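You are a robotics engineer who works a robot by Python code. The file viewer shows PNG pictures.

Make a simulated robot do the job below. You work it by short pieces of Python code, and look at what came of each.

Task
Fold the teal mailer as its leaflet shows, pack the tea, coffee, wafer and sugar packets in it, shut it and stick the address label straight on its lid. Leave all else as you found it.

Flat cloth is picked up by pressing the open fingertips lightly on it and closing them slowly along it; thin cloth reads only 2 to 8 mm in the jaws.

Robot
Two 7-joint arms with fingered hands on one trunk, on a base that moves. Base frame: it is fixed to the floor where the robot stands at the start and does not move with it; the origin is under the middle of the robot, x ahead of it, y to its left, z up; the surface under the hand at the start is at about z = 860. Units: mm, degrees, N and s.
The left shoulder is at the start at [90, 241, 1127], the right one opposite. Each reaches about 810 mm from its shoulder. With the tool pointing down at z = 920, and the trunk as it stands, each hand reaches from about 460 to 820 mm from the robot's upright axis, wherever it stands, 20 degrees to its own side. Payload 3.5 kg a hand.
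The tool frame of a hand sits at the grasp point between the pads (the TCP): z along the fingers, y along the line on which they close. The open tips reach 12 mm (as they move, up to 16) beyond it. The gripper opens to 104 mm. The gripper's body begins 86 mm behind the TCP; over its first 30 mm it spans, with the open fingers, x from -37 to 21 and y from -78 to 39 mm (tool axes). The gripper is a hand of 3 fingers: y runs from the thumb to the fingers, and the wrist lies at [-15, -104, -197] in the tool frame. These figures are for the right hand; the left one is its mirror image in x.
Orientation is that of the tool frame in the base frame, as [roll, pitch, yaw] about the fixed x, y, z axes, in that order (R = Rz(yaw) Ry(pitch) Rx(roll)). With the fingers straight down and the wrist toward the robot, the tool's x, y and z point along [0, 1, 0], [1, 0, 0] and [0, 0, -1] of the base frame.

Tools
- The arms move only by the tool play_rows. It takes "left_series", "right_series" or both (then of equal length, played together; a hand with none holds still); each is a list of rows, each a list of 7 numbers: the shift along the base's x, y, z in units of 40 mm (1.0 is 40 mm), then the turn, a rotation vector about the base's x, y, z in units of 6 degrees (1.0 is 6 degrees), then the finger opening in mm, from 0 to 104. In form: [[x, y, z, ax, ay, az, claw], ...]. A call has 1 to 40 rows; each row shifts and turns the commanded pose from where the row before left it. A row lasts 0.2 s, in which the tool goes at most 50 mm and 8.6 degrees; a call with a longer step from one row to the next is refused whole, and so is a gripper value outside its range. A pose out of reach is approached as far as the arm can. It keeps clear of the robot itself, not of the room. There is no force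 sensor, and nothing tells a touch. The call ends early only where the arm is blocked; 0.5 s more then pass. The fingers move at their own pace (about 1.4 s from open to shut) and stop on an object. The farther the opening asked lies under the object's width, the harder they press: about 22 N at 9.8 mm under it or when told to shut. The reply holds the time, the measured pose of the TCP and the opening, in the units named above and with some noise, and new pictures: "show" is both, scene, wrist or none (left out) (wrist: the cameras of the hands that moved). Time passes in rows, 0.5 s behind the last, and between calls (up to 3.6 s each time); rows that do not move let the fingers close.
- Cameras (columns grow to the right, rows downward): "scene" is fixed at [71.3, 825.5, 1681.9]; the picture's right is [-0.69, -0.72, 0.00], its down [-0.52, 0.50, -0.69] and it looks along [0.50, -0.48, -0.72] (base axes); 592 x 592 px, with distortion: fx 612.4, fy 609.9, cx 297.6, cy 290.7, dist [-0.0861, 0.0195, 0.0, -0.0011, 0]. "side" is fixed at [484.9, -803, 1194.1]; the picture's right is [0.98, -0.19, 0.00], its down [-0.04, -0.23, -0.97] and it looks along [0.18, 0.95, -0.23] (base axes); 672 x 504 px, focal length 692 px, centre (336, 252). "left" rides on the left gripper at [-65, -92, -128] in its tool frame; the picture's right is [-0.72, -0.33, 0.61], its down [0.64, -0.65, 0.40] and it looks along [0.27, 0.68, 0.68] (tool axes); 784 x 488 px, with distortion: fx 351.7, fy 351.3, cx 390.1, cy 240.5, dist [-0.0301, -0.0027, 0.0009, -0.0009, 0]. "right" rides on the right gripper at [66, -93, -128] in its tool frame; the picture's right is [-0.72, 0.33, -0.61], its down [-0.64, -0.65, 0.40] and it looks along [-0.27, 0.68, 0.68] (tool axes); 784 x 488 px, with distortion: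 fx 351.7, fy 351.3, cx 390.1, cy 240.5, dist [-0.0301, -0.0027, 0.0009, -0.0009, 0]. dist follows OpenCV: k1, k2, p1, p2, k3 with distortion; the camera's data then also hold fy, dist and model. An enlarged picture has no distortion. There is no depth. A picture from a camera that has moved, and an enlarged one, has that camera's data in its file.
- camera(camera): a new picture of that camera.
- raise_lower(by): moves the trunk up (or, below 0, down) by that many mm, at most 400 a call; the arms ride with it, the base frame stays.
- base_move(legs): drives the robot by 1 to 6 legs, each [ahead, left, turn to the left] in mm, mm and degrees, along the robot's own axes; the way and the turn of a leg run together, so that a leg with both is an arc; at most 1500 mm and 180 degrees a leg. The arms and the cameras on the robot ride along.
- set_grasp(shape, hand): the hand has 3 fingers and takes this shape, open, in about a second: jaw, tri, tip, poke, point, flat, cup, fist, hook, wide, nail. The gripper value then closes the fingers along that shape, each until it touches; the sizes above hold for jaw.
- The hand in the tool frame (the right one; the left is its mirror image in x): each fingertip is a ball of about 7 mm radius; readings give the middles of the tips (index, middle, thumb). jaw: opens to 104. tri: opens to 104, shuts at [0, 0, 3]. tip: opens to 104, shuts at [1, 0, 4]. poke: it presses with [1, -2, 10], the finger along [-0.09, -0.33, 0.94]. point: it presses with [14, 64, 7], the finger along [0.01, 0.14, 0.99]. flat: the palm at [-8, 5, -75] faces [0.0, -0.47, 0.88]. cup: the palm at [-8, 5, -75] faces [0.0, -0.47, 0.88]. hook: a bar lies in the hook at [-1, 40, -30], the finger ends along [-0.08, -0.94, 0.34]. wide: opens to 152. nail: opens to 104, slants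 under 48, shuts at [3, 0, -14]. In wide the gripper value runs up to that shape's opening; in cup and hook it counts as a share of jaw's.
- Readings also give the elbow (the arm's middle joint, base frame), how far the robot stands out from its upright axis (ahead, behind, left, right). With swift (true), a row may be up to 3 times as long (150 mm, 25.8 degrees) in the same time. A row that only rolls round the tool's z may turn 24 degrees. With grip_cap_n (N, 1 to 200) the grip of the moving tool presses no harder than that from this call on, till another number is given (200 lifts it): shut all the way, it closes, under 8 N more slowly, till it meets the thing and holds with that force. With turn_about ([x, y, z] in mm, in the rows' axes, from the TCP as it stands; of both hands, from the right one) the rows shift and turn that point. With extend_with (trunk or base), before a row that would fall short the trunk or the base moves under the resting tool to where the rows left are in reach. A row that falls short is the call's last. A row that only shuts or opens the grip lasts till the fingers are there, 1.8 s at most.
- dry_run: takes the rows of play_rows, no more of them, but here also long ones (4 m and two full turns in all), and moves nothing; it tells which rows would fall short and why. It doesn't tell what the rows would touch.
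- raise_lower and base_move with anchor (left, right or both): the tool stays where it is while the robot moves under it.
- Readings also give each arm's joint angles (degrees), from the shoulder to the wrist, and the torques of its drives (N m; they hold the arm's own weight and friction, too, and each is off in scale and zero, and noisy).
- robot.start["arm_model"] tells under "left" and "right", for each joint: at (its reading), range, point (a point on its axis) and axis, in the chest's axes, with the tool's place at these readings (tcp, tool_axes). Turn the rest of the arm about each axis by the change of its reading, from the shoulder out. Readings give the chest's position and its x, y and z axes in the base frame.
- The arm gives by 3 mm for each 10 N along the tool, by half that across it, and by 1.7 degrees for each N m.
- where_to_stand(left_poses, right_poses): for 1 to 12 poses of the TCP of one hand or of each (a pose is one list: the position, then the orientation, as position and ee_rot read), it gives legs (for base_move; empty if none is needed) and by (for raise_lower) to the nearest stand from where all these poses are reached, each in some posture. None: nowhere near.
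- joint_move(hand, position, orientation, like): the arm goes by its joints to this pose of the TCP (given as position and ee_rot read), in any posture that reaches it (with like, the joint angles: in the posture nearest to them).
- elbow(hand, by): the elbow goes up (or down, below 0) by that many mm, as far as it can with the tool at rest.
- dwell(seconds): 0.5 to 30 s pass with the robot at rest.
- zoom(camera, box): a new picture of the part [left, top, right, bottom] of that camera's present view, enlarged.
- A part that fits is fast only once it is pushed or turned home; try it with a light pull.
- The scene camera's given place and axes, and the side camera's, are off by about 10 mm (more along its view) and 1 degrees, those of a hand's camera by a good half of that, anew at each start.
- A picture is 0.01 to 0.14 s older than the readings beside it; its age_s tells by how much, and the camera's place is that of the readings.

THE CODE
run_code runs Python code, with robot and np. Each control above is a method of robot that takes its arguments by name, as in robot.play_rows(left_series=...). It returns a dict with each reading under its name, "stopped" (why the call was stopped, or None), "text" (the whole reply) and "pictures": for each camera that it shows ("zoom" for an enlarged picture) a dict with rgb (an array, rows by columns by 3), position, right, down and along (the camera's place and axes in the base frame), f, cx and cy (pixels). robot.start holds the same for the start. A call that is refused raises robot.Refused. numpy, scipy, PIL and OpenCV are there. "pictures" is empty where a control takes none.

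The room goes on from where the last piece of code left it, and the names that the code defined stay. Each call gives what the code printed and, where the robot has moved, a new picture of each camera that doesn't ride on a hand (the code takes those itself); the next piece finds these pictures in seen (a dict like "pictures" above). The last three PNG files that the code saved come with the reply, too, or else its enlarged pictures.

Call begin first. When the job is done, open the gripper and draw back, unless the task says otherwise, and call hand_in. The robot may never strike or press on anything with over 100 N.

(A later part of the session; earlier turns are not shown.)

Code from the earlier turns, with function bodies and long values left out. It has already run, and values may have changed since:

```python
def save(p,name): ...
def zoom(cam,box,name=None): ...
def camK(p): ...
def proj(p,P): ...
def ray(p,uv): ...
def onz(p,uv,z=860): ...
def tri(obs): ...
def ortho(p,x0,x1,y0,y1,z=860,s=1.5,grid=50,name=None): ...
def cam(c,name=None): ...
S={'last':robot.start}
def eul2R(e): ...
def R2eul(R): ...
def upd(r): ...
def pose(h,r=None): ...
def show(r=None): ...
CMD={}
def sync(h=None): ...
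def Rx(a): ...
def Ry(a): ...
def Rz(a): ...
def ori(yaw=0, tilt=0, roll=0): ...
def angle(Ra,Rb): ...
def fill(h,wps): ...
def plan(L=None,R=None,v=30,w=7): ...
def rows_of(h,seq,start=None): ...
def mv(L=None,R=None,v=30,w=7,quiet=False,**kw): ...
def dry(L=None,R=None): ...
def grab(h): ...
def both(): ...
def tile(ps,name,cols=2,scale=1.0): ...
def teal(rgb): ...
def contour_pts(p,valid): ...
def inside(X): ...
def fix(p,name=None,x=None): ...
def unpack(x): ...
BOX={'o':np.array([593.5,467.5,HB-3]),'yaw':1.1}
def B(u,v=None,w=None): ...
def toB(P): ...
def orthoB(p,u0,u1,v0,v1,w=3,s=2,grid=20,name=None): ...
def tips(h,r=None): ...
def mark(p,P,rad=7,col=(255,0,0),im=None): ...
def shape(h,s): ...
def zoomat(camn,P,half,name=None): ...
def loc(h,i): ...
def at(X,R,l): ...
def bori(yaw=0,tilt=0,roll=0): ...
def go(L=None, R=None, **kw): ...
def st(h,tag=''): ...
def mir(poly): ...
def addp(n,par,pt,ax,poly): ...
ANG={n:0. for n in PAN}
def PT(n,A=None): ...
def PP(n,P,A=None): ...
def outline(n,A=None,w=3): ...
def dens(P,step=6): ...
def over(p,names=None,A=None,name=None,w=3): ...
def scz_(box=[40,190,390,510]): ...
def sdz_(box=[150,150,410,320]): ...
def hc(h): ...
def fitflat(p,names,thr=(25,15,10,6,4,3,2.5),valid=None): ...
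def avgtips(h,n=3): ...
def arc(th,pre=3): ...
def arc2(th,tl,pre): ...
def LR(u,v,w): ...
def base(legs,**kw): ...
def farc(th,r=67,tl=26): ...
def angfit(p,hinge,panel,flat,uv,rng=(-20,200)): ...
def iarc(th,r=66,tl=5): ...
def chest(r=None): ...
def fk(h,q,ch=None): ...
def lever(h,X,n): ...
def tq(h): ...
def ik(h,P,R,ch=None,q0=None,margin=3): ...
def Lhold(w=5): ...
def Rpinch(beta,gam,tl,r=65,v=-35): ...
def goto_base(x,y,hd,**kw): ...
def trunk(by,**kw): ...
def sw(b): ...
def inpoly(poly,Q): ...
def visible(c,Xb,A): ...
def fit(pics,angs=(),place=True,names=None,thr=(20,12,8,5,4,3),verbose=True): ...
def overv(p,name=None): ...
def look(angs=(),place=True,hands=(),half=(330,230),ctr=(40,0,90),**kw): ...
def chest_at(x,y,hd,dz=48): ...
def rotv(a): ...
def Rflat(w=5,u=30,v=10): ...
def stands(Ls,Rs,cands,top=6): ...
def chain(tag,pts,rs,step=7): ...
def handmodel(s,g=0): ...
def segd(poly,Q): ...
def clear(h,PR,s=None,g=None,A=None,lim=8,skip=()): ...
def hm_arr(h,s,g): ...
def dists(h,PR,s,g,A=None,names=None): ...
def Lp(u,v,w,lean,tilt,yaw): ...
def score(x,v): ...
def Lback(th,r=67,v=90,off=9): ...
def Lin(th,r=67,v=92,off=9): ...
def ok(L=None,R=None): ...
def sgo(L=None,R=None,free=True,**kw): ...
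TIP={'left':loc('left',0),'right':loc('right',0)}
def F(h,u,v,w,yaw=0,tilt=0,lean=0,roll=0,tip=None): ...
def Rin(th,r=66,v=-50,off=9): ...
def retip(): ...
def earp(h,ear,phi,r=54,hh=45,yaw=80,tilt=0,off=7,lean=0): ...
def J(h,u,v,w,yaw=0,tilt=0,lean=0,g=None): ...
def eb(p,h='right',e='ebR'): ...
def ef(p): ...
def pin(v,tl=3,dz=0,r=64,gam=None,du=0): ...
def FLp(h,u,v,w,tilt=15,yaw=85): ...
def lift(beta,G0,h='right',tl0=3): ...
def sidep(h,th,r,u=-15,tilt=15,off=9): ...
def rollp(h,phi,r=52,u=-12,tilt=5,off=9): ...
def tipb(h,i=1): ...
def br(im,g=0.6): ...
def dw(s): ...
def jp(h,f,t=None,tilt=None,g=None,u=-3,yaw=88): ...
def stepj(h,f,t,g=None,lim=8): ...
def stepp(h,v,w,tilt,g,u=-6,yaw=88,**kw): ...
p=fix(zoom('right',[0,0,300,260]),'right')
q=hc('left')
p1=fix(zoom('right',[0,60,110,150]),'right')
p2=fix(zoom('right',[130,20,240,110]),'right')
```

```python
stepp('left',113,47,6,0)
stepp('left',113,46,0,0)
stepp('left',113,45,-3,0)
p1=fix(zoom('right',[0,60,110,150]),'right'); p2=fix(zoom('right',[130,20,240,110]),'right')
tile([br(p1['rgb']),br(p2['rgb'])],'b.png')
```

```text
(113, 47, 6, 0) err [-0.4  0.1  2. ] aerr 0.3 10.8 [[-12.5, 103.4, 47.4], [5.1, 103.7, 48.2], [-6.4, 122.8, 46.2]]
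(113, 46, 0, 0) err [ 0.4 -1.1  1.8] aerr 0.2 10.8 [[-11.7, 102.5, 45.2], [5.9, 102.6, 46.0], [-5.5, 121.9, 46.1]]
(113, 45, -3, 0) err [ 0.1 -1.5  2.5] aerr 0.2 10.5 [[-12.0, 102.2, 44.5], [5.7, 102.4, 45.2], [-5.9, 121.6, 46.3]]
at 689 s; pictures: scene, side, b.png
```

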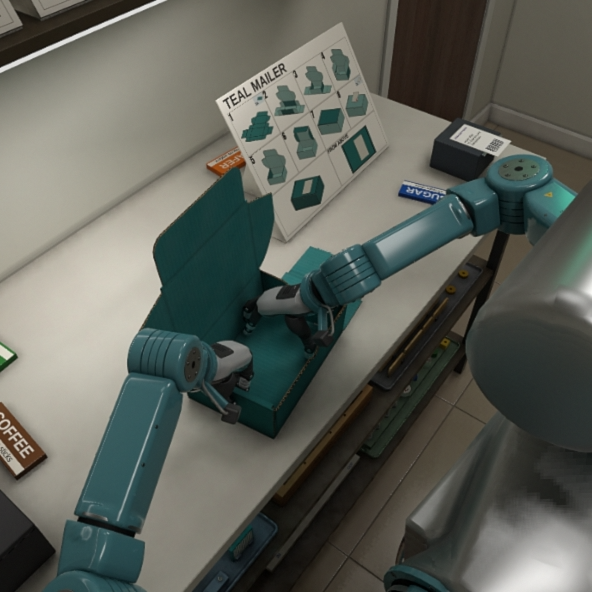

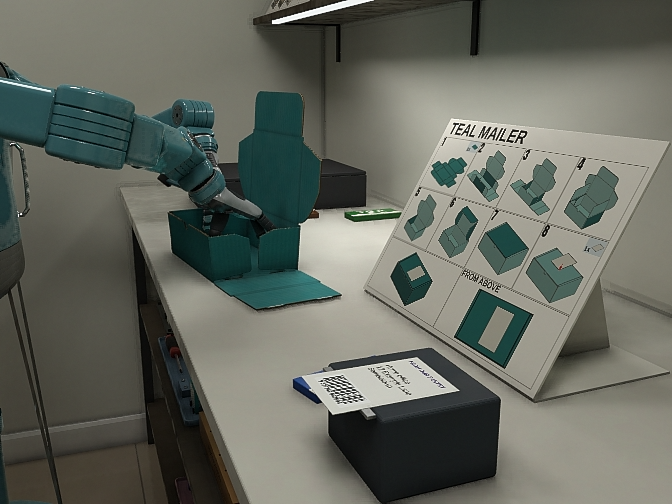

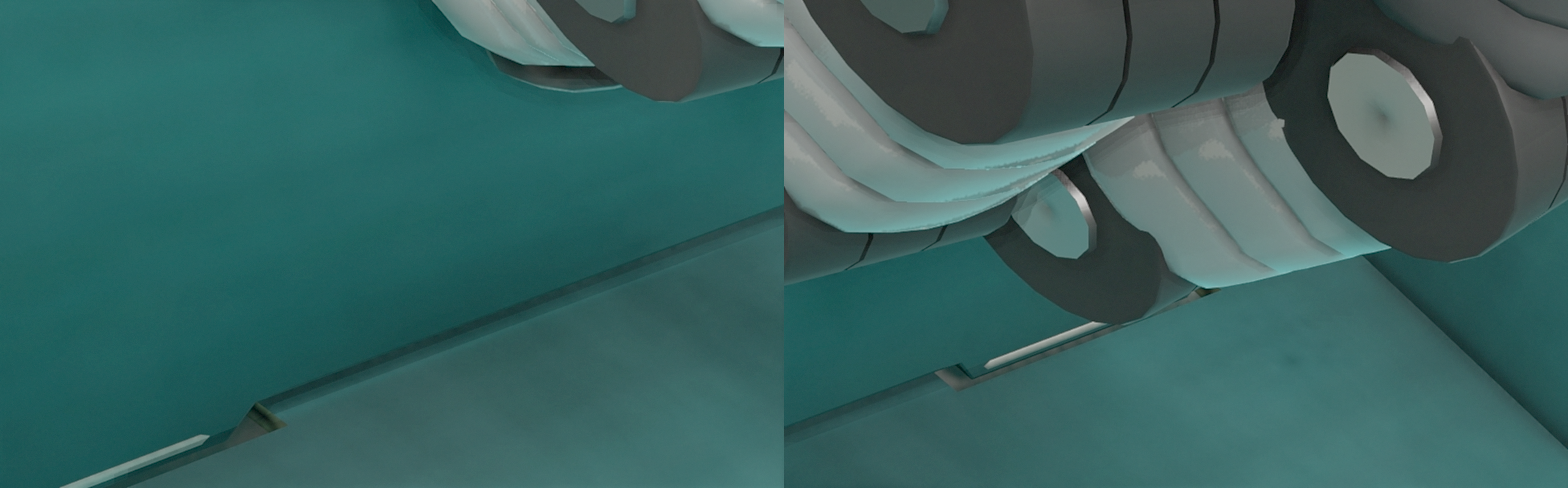

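```python
stepp('left',113,47,0,20)
stepp('left',113,47,0,45,grip_cap_n=200); dw(1.0)
p1=fix(zoom('right',[0,60,110,150]),'right')
sgo(L=[(B(-6,116,115),bori(-88,8),45)],free=False,v=15)
p2=fix(zoom('right',[0,0,300,260]),'right')
ANG.update(sideL=90,topL=90,inL=90,efL=90,ebL=90)
ps=look(['sideL','front','back','lid','efR','ebR'],hands=['left','right'])
tile([br(p1['rgb']),br(p2['rgb'])],'b.png')
```

```text
(113, 47, 0, 20) err [-0.8 -1.8  1.3] aerr 0.2 18.8 [[-12.1, 95.2, 43.9], [5.5, 95.6, 44.5], [-7.3, 129.1, 45.8]]
(113, 47, 0, 45) err [-0.9 -1.8  1.4] aerr 0.2 43.6 [[-12.5, 80.4, 44.4], [4.9, 81.7, 45.1], [-7.1, 142.7, 45.4]]
left [496.2 549.6 978.2] err [-0.6  1.2  2.2] aerr 0.3 gap 44.0 q [67.0, 35.6, -52.7, 107.2, 79.1, -69.1, -12.3]
fit [539.2 438.5  18.2] {'sideL': 87.7, 'front': 88.0, 'back': 85.9, 'lid': 0.2, 'efR': 96.5, 'ebR': 95.4} inl 1186/1899 rms 1.12
at 702 s; pictures: scene, side, a.png, b.png
```

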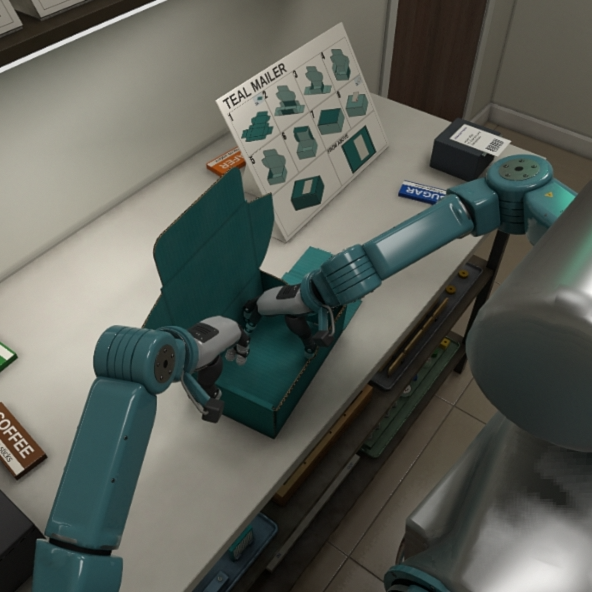

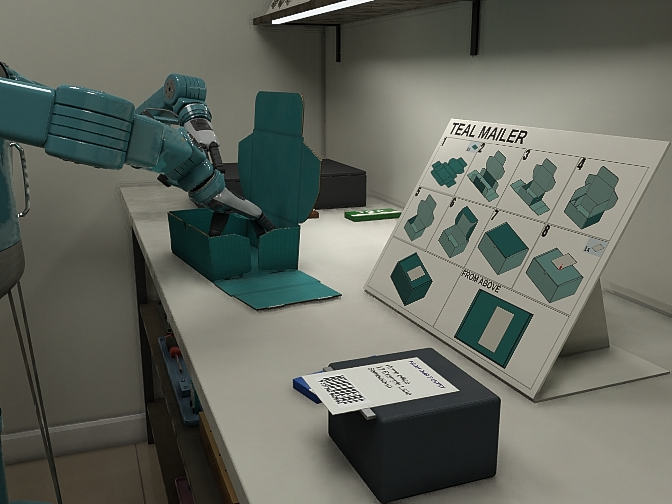

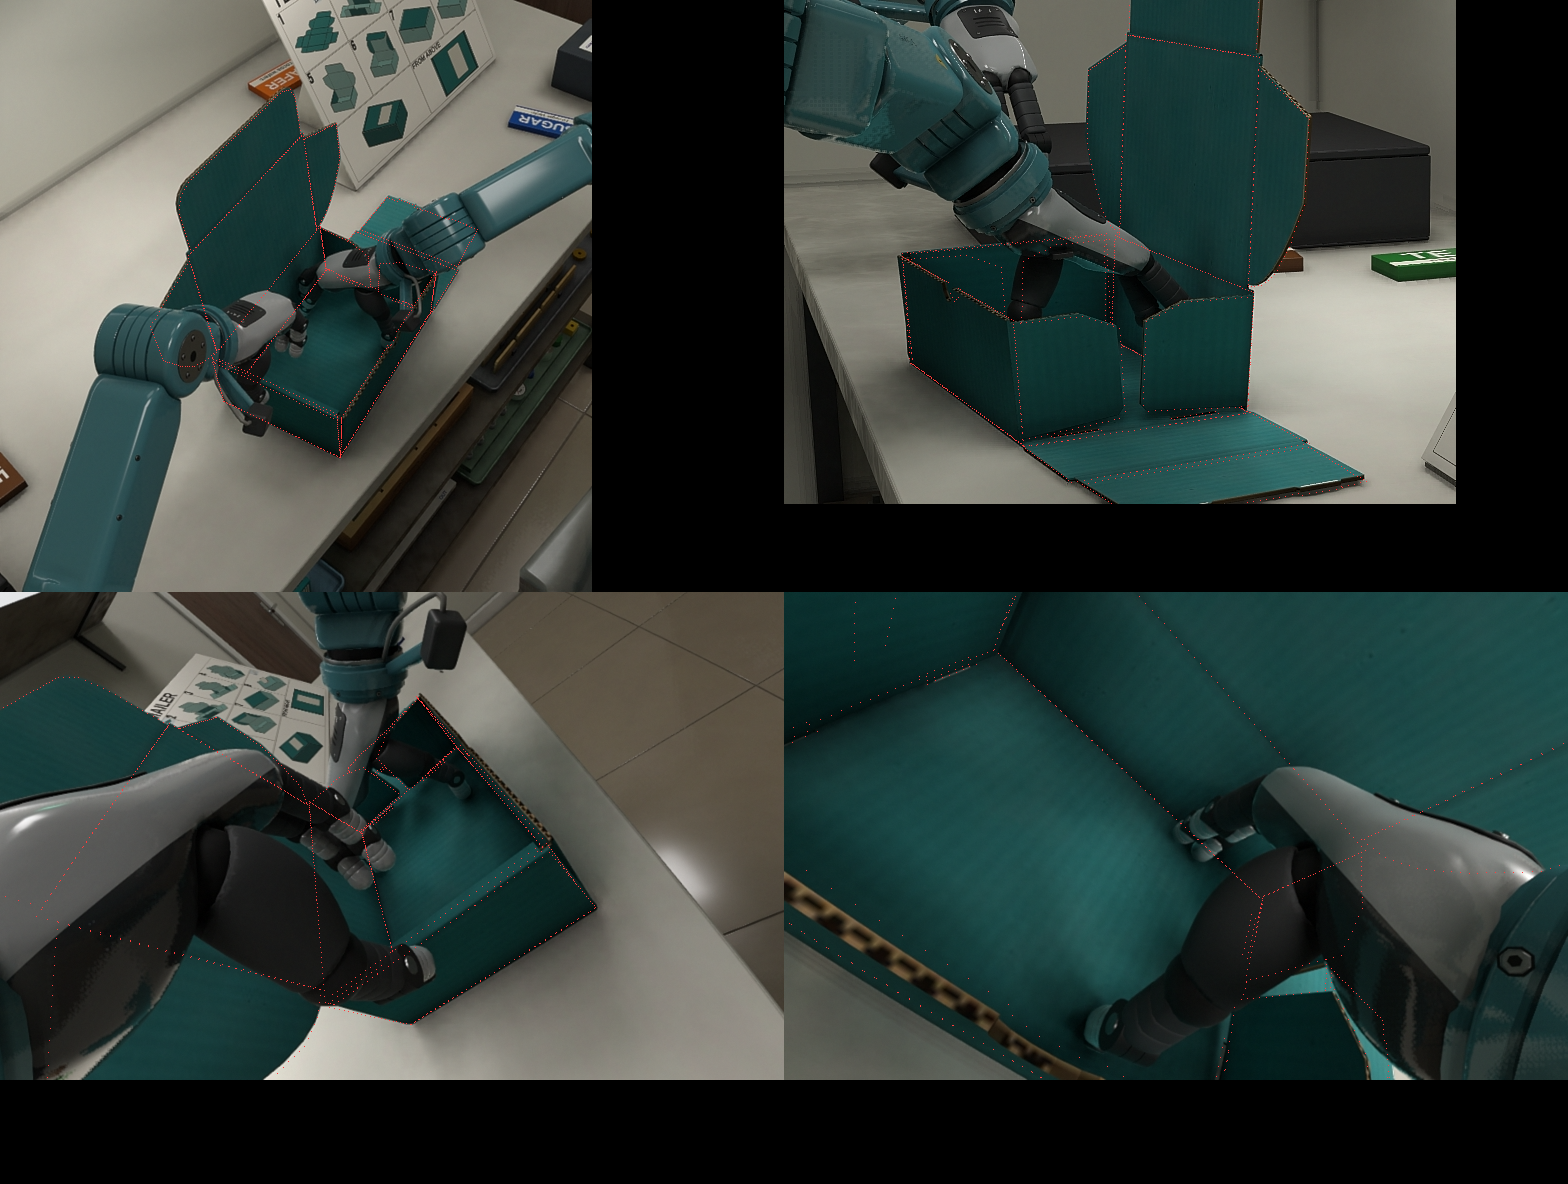

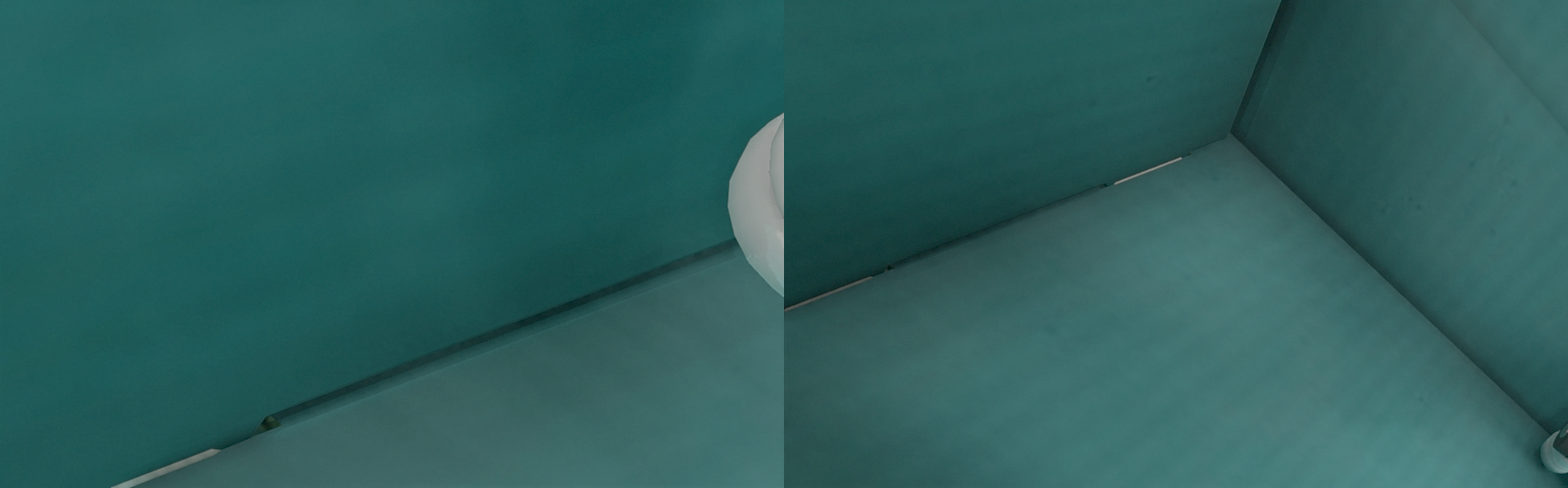

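```python
b0=fix(zoom('right',[130,30,220,100]),'right')
pp=lambda w: jp('left',(112.5,w),tilt=10,g=40,u=0)
sgo(L=[pp(115),pp(96)],v=15)
for w in (91,88,85):
    mv(L=[pp(w)],v=4,quiet=True); print(w,tipb('left',0),tipb('left',1))
b1=fix(zoom('right',[130,30,220,100]),'right')
mv(L=[pp(120)],v=15,quiet=True)
b2=fix(zoom('right',[130,30,220,100]),'right')
tile([br(b0['rgb']),br(b1['rgb']),br(b2['rgb'])],'b.png')
```

```text
left [492.4 569.5 957.3] err [ 0.  -0.6  1.3] aerr 0.4 gap 39.6 q [62.7, 40.6, -52.2, 108.9, 81.2, -63.8, -17.5]
91 [ -8.2 110.   90. ] [  9.5 110.6  90.8]
88 [ -9.6 109.   87.7] [  8.2 109.7  88.6]
85 [ -7.7 108.8  86.9] [  9.3 110.6  86.9]
at 713 s; pictures: scene, side, b.png
```

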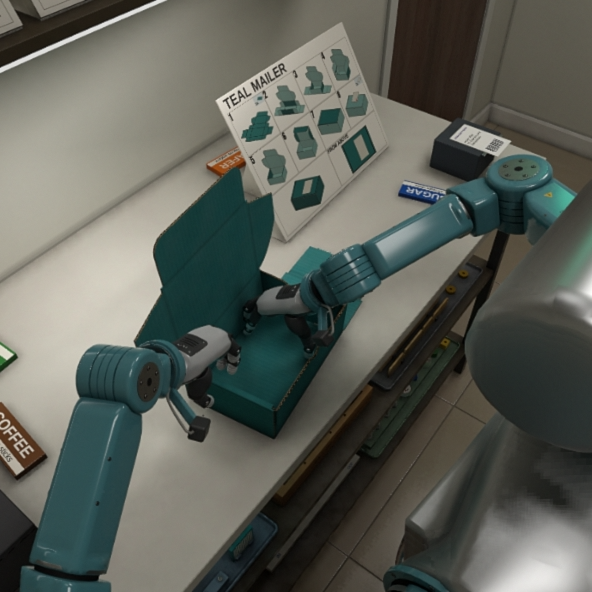

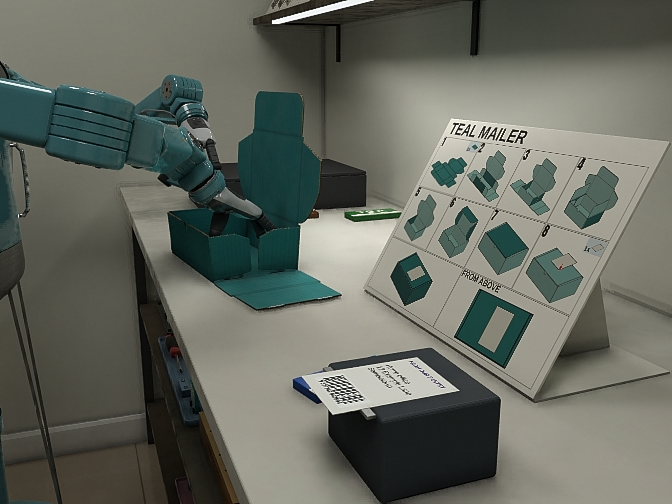

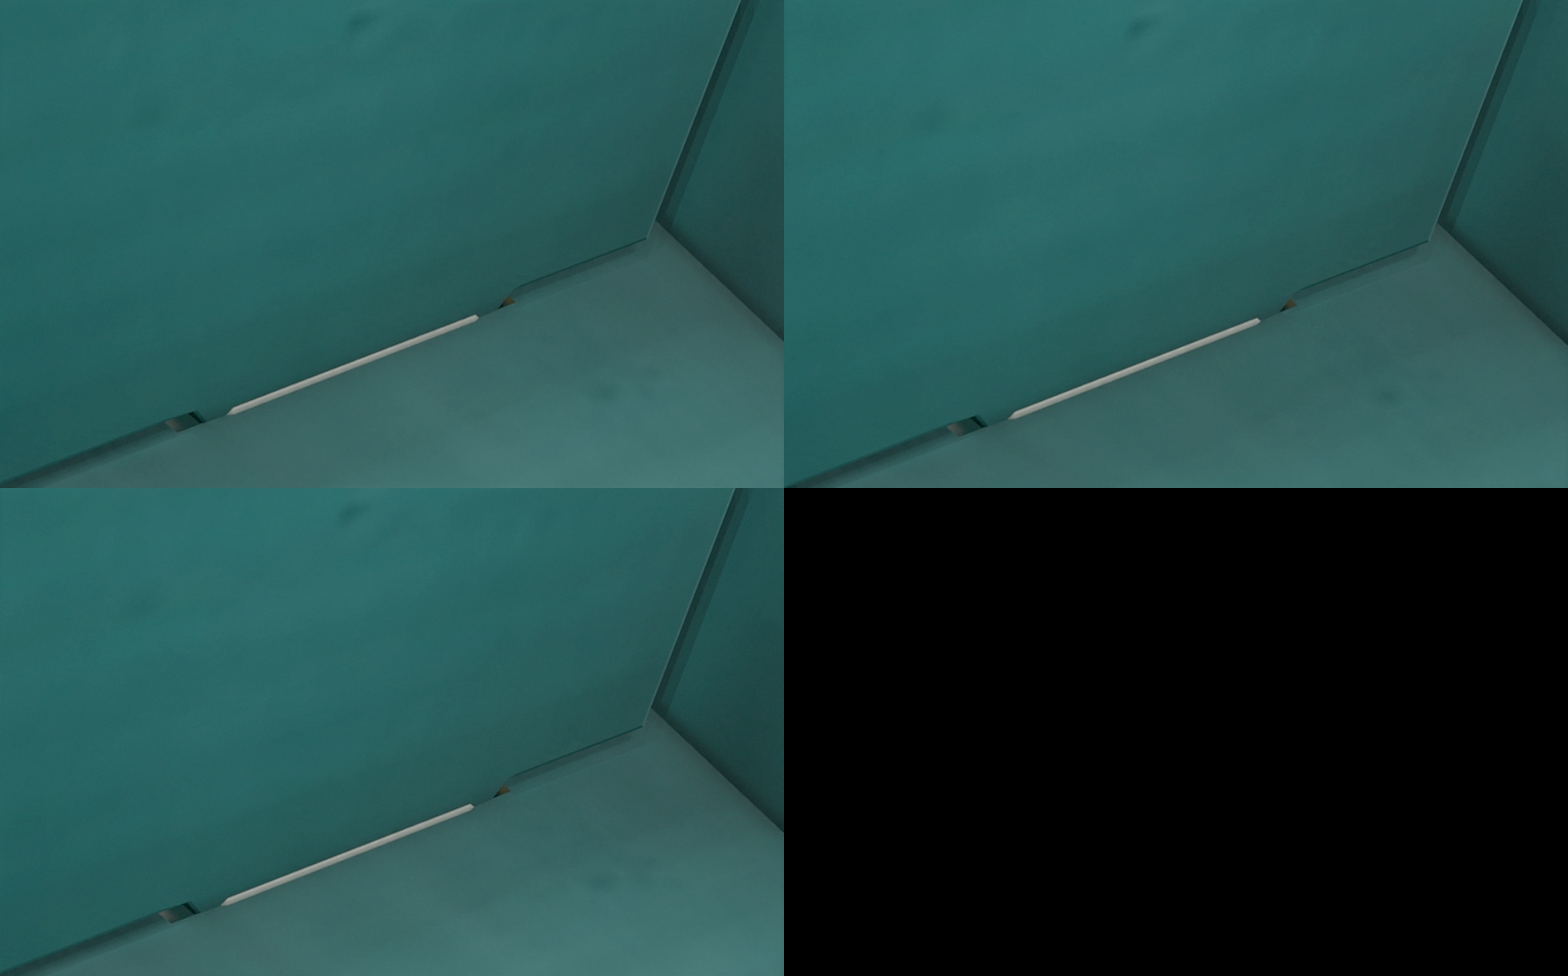

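```python
pp=lambda w: jp('left',(115,w),tilt=5,g=40,u=0)
sgo(L=[pp(115),pp(96)],v=15)
for w in (90,86,83,80.5):
    mv(L=[pp(w)],v=4,quiet=True); print(w,tipb('left',0),tipb('left',1),S['last']['left_finger_gap'])
dw(1.5)
b1=fix(zoom('right',[130,30,220,100]),'right'); q=hc('left')
mv(L=[pp(120)],v=15,quiet=True)
b2=fix(zoom('right',[130,30,220,100]),'right')
tile([br(b0['rgb']),br(b1['rgb']),br(b2['rgb']),br(q['rgb'])],'b.png')
```

```text
left [491.2 572.2 957.8] err [-0.4 -0.3 -0.5] aerr 0.3 gap 38.6 q [65.8, 39.1, -53.8, 108.2, 79.7, -68.9, -14.2]
90 [ -8.6 114.1  90.6] [  9.2 115.1  90.4] 38.7
86 [-10.5 114.   90. ] [  7.3 115.   89.8] 39.4
83 [ -9.2 115.5  89.4] [  8.6 116.5  89.2] 39.1
80.5 [ -9.1 113.4  89.7] [  8.7 114.3  89.6] 39.9
at 726 s; pictures: scene, side, b.png
```

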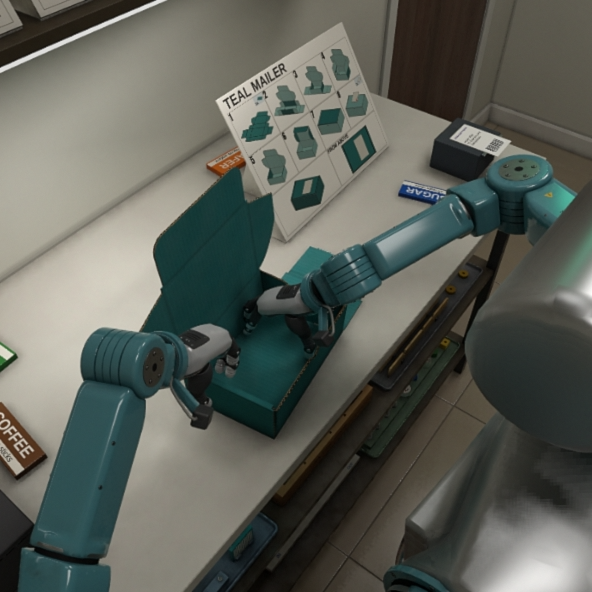

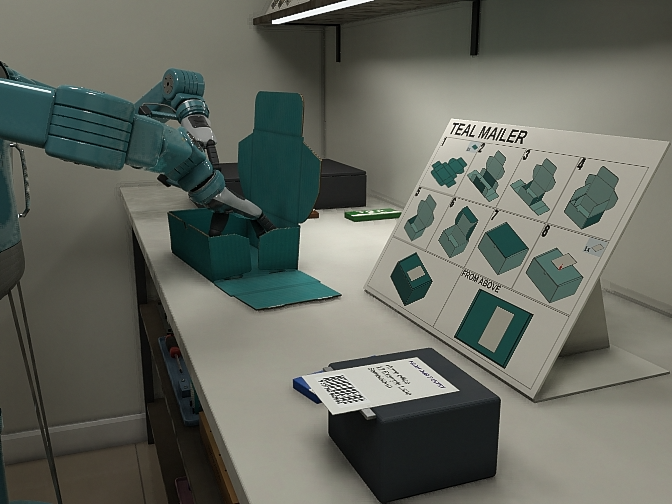

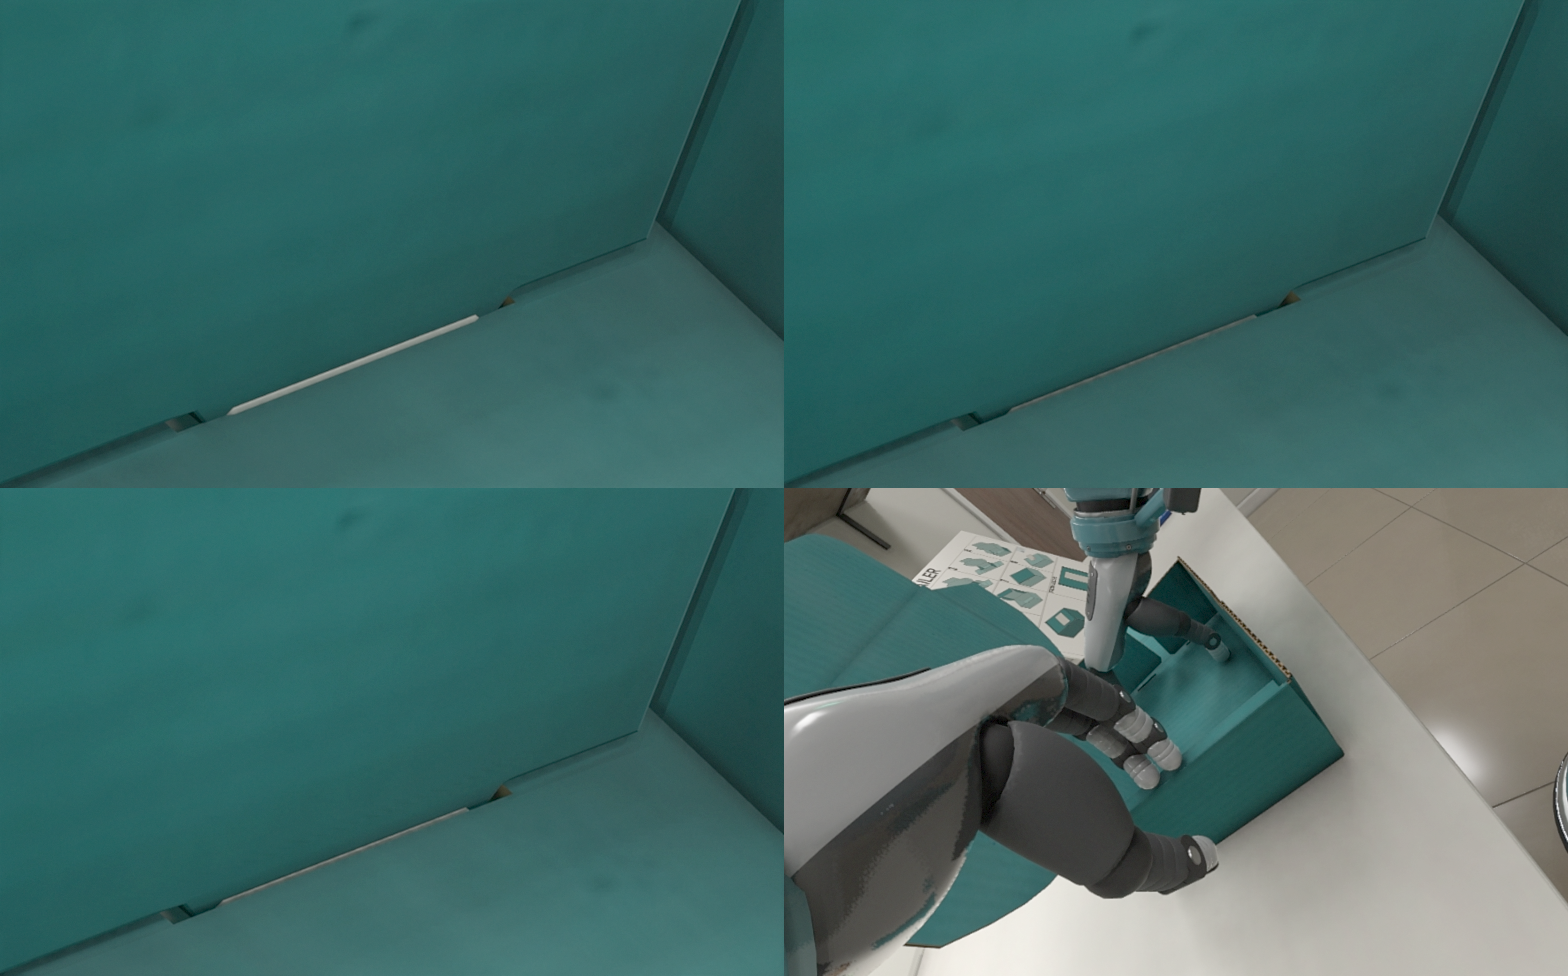

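```python
p1=fix(zoom('right',[0,90,90,160]),'right')
sgo(L=[(B(-20,170,170),bori(-80,10),40)],R=[J('right',0,-45,60,0,0,g=90)],v=20)
sgo(R=[J('right',-10,-45,130,0,0,g=60),J('right',-60,-100,170,0,5,g=40)],v=25)
ps=look(['sideL','front','back','lid','efR','ebR'],hands=['left','right'])
tile([br(p1['rgb'])],'b.png')
```

```text
left [ 468.5  594.1 1030.6] err [ 1.3  0.3 -0.4] aerr 0.4 gap 38.7 q [68.0, 46.7, -46.3, 120.6, 81.0, -70.1, 0.0]
right [548.8 393.1 912.1] err [-4.4 -2.6 -8.9] aerr 1.1 gap 89.8 q [93.9, 36.0, -96.8, 108.5, 50.6, -64.7, 66.7]
right [ 513.4  326.1 1031.3] err [0.1 1.3 0.3] aerr 0.2 gap 37.7 q [105.1, 54.4, -88.8, 126.4, 61.2, -70.5, 61.5]
fit [538.5 437.9  18.1] {'sideL': 88.0, 'front': 88.4, 'back': 85.9, 'lid': 0.1, 'efR': 96.5, 'ebR': 93.3} inl 1568/2391 rms 1.16
at 733 s; pictures: scene, side, a.png, b.png
```

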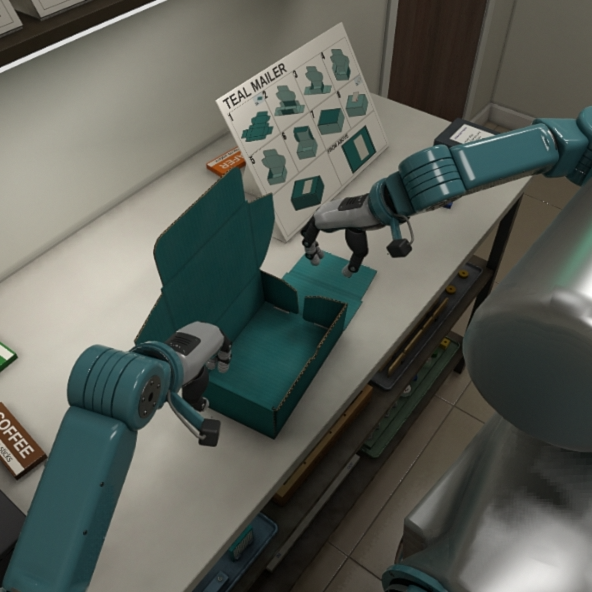

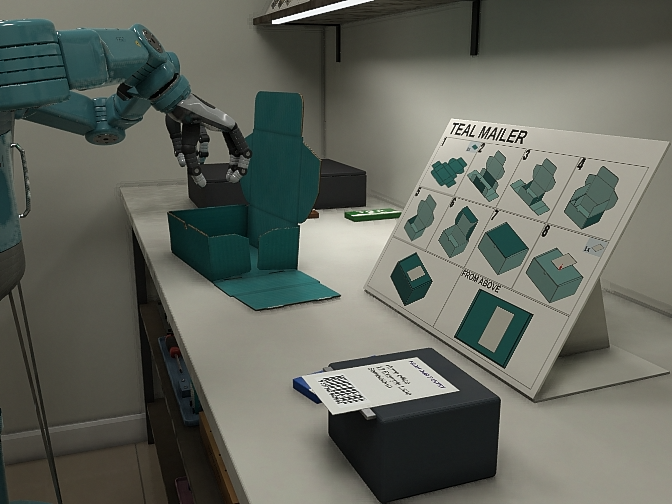

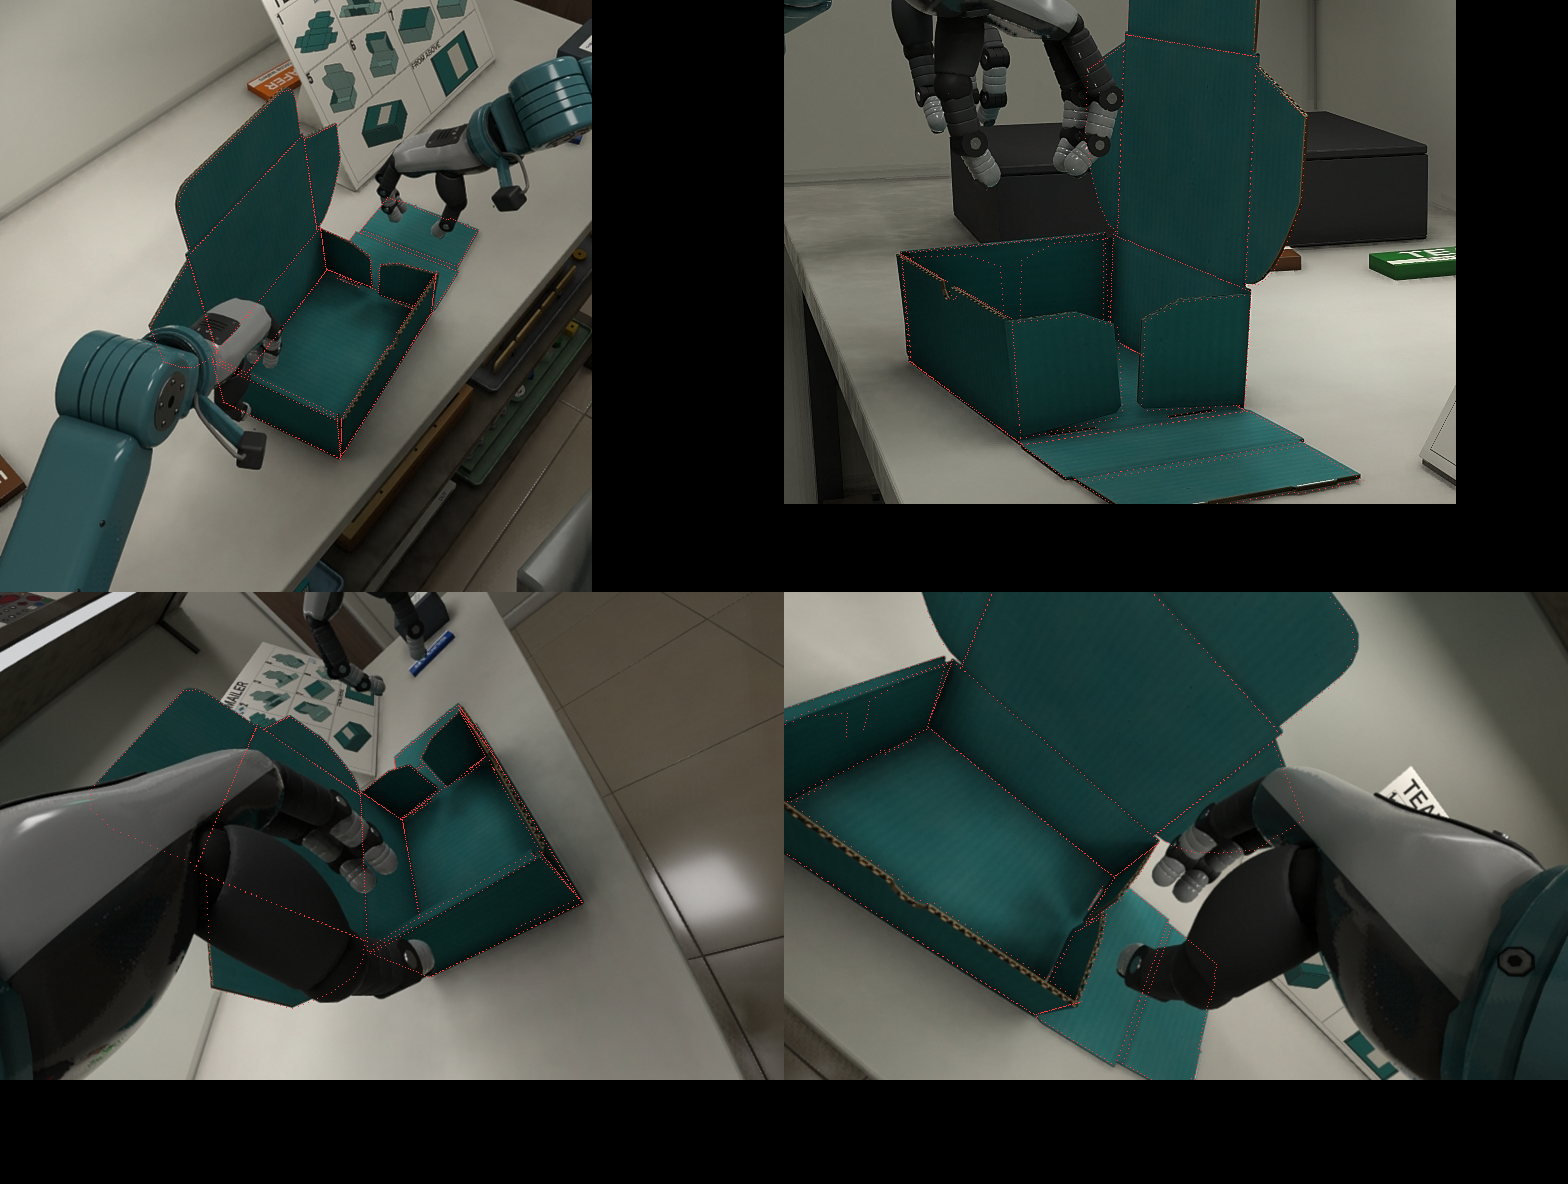

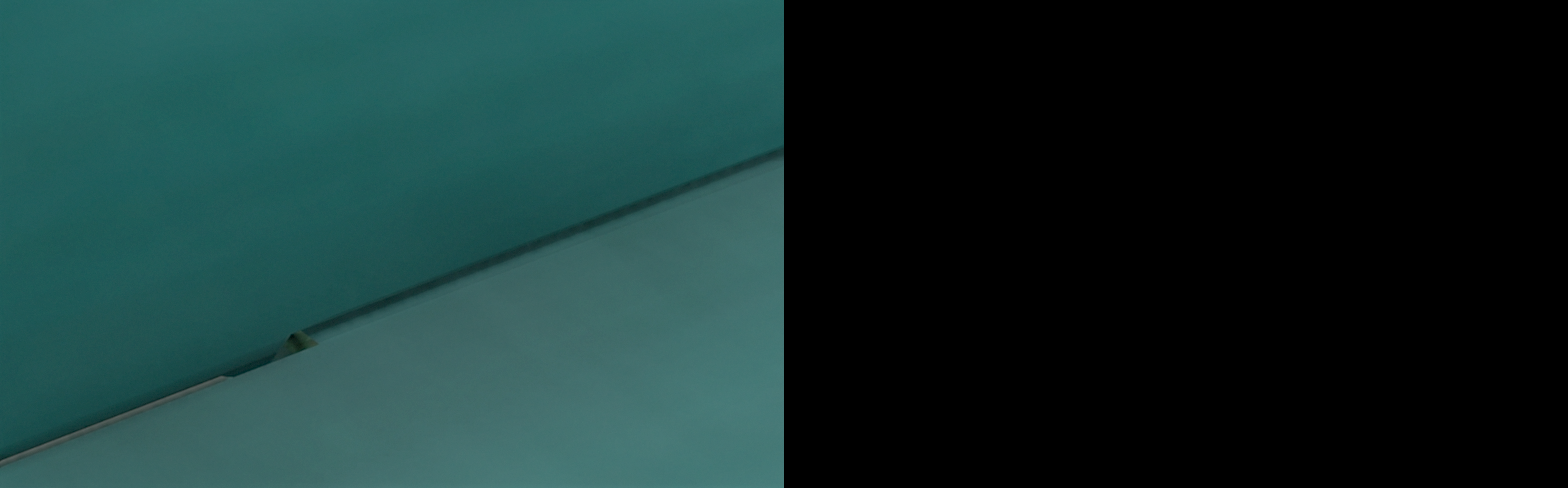

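```python
TIP['right']=np.array([-10.8,105.8,-19.1])
c=B(-486,-199,0); print(c, 466-0.155*c[1]-265)
Ls=[pin(-10)[:2],J('left',0,45,3)[:2]]
Rs=[FLp('right',-45,-300,14),FLp('right',-35,-237,14),sidep('right',45,66,tilt=12),sidep('right',90,66,tilt=5),rollp('right',80,tilt=-3),jp('right',(69,97.5),(130,72))[:2],jp('right',(103,36),(127,36))[:2]]
for p in Rs[:4]: print(np.round(p[0]),clear('right',p,s='flat',lim=40,skip=('sideR','topR','inR')))
stands(Ls,Rs,[(c[0]+dx,c[1]+dy,hd,1185) for dx in (-30,0,30) for dy in (-40,0,40) for hd in (25,35,45)])
```

```text
[138.1  98.  861. ] 185.81365478887648
[600.  42. 829.] Mtip-table:2 Itip-table:3 idx-table:6 mid-table:6 Ttip-table:17 thumb-table:18 palm-table:38
[590. 105. 829.] Mtip-table:2 Itip-table:3 idx-table:6 mid-table:6 Ttip-table:17 thumb-table:18 palm-table:38
[589. 171. 862.] Mtip-table:30 Itip-table:32 mid-table:34 idx-table:35
[577. 209. 900.] Mtip-efR:14 Itip-efR:21 mid-efR:21 Mtip-ebR:23 idx-efR:27 mid-ebR:28
910 -5 (np.float64(168.13590876032862), np.float64(137.9764207169261), 45, 1185)
921 9 (np.float64(168.13590876032862), np.float64(137.9764207169261), 35, 1185)
952 -5 (np.float64(168.13590876032862), np.float64(57.9764207169261), 45, 1185)
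959 -3 (np.float64(168.13590876032862), np.float64(137.9764207169261), 25, 1185)
960 -5 (np.float64(138.13590876032862), np.float64(57.9764207169261), 45, 1185)
963 10 (np.float64(168.13590876032862), np.float64(97.9764207169261), 35, 1185)
    ('l', [41.0, -13.0, -118.0, 21.0, 85.0, 23.0, 0.0], [208.0, 343.0, 2086.0])
    ('l', [42.0, -14.0, -115.0, 18.0, 87.0, 18.0, 0.0], [216.0, 349.0, 2093.0])
    ('r', [24.0, -4.0, -141.0, 5.0, 67.0, 47.0, 13.0], [446.0, 84.0, 2047.0])
    ('r', [24.0, -8.0, -144.0, 5.0, 74.0, 47.0, 11.0], [429.0, 97.0, 2046.0])
    ('r', [27.0, -11.0, -144.0, 5.0, 76.0, 44.0, 13.0], [428.0, 119.0, 2056.0])
    ('r', [30.0, -14.0, -144.0, 5.0, 75.0, 39.0, 17.0], [425.0, 140.0, 2068.0])
    ('r', [35.0, -19.0, -144.0, 5.0, 73.0, 33.0, 26.0], [420.0, 166.0, 2085.0])
    ('r', [32.0, -16.0, -144.0, 5.0, 77.0, 45.0, 16.0], [425.0, 150.0, 2074.0])
    ('r', [37.0, -20.0, -144.0, 5.0, 73.0, 34.0, 25.0], [420.0, 176.0, 2093.0])
at 733 s; pictures: none, as the robot has not moved
```

```python
stands(Ls,Rs,[(c[0],c[1],35,48)])
def rob(a,l,z,yaw=0,tilt=10,g=None):
    x,y,hd=S['last']['robot x, y, heading']; P=np.array([x,y,0])+Rz(hd)@np.array([a,l,z]); return (P,ori(hd+yaw,tilt),g)
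sgo(L=[rob(440,230,1060,-30,15,40)],R=[rob(440,-260,1060,10,15,40)],v=35)
r=base([[40,-377,0]]); show()
```

```text
0 15 (np.float64(138.13590876032862), np.float64(97.9764207169261), 35, 48)
    ('l', [63.0, 30.0, -65.0, 129.0, 31.0, -95.0, 62.0], [174.0, 576.0, 1027.0])
    ('l', [62.0, 31.0, -66.0, 105.0, 34.0, -75.0, 49.0], [168.0, 577.0, 1025.0])
    ('r', [22.0, 90.0, -52.0, 114.0, 146.0, -31.0, -97.0], [527.0, -291.0, 1160.0])
    ('r', [27.0, 80.0, -50.0, 117.0, 118.0, -30.0, -68.0], [538.0, -273.0, 1111.0])
    ('r', [42.0, 69.0, -54.0, 119.0, 93.0, -40.0, -37.0], [564.0, -232.0, 1078.0])
    ('r', [54.0, 60.0, -56.0, 122.0, 81.0, -55.0, -16.0], [590.0, -183.0, 1068.0])
    ('r', [69.0, 43.0, -58.0, 117.0, 77.0, -75.0, -2.0], [619.0, -88.0, 1072.0])
    ('r', [57.0, 41.0, -52.0, 109.0, 82.0, -49.0, -21.0], [598.0, -92.0, 1027.0])
    ('r', [67.0, 34.0, -63.0, 103.0, 73.0, -66.0, -11.0], [611.0, -44.0, 1048.0])
left [ 444.3  718.9 1060.3] err [-1.1 -1.2  0.3] aerr 0.2 gap 38.7 q [58.1, 77.5, -34.2, 138.9, 71.5, -60.7, 31.4]
right [ 464.8  230.6 1061.7] err [2.3 0.2 1.7] aerr 0.4 gap 40.0 q [107.7, 81.0, -86.4, 143.8, 57.7, -66.5, 60.7]
base [66.6, 98.2, 1.9] None
left [497.5, 342.8, 1060.2] [165.1, 0.2, 61.9] gap 38.7 jaw q [58.2, 77.4, -34.3, 138.8, 71.5, -60.8, 31.3] elb [199.1, 632.0, 1141.7]
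right [517.9, -144.8, 1062.0] [165.3, -0.2, 102.1] gap 40.0 jaw q [107.7, 81.0, -86.4, 143.8, 57.8, -66.6, 60.7] elb [232.3, -431.1, 1189.9]
t 737.1 base [66.6, 98.2, 1.9] chest [121.3, 99.2, 1178.8] stopped None
at 737 s; pictures: scene, side
```

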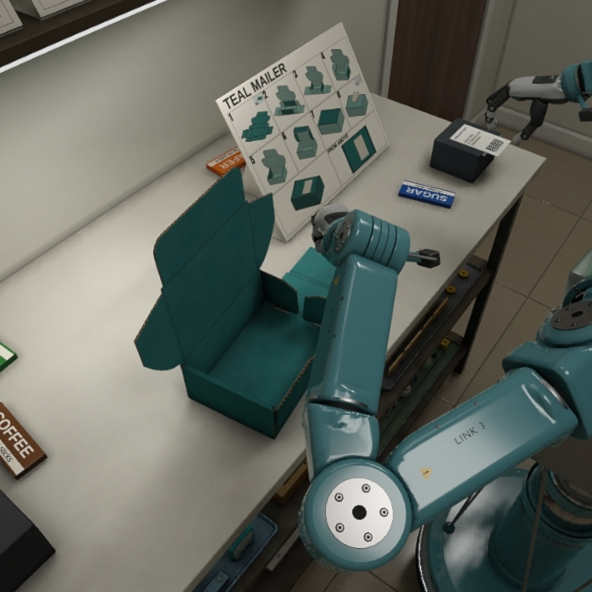

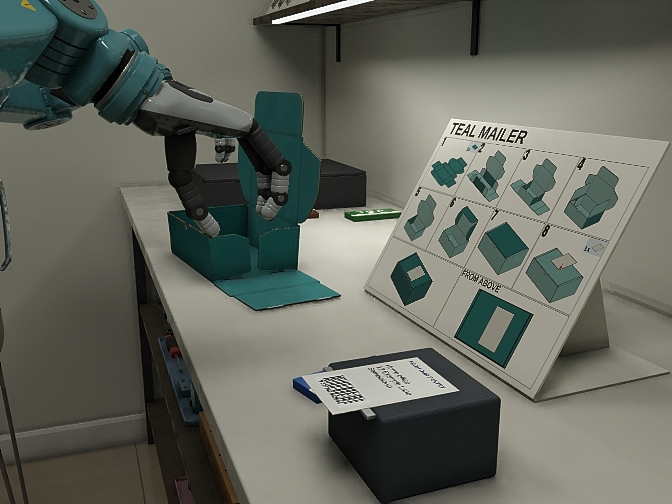

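```python
base([[0,0,33]]); goto_base(138,98,S['last']['robot x, y, heading'][2]); show()
sgo(R=[FLp('right',-60,-360,140,15)],v=35)
shape('right','flat')
ps=look(['sideL','front','back','lid','efR','ebR'],hands=['left','right'])
```

```text
base [67.1, 98.8, 34.6] None
base [138.8, 97.2, 34.6] None
left [367.3, 536.1, 1059.6] [165.2, 0.1, 94.6] gap 38.7 jaw q [58.2, 77.5, -34.3, 138.8, 71.5, -60.7, 31.3] elb [-37.9, 618.5, 1139.0]
right [647.8, 136.4, 1061.1] [165.4, -0.2, 134.6] gap 40.0 jaw q [107.8, 81.0, -86.4, 143.8, 57.8, -66.6, 60.7] elb [564.5, -259.0, 1189.7]
t 740.2 base [138.8, 97.2, 34.6] chest [182.6, 126.9, 1178.0] stopped None
right [604.6 -21.6 954.2] err [ 0.1 -1.4 -1. ] aerr 0.5 gap 40.0 q [104.8, 109.9, -105.9, 120.0, 133.8, -59.8, -75.6]
fit [537.8 436.9  18.4] {'sideL': 90.7, 'front': 89.4, 'back': 84.8, 'lid': 1.5, 'efR': 94.8, 'ebR': 93.5} inl 1626/2579 rms 1.15
at 743 s; pictures: scene, side, a.png
```

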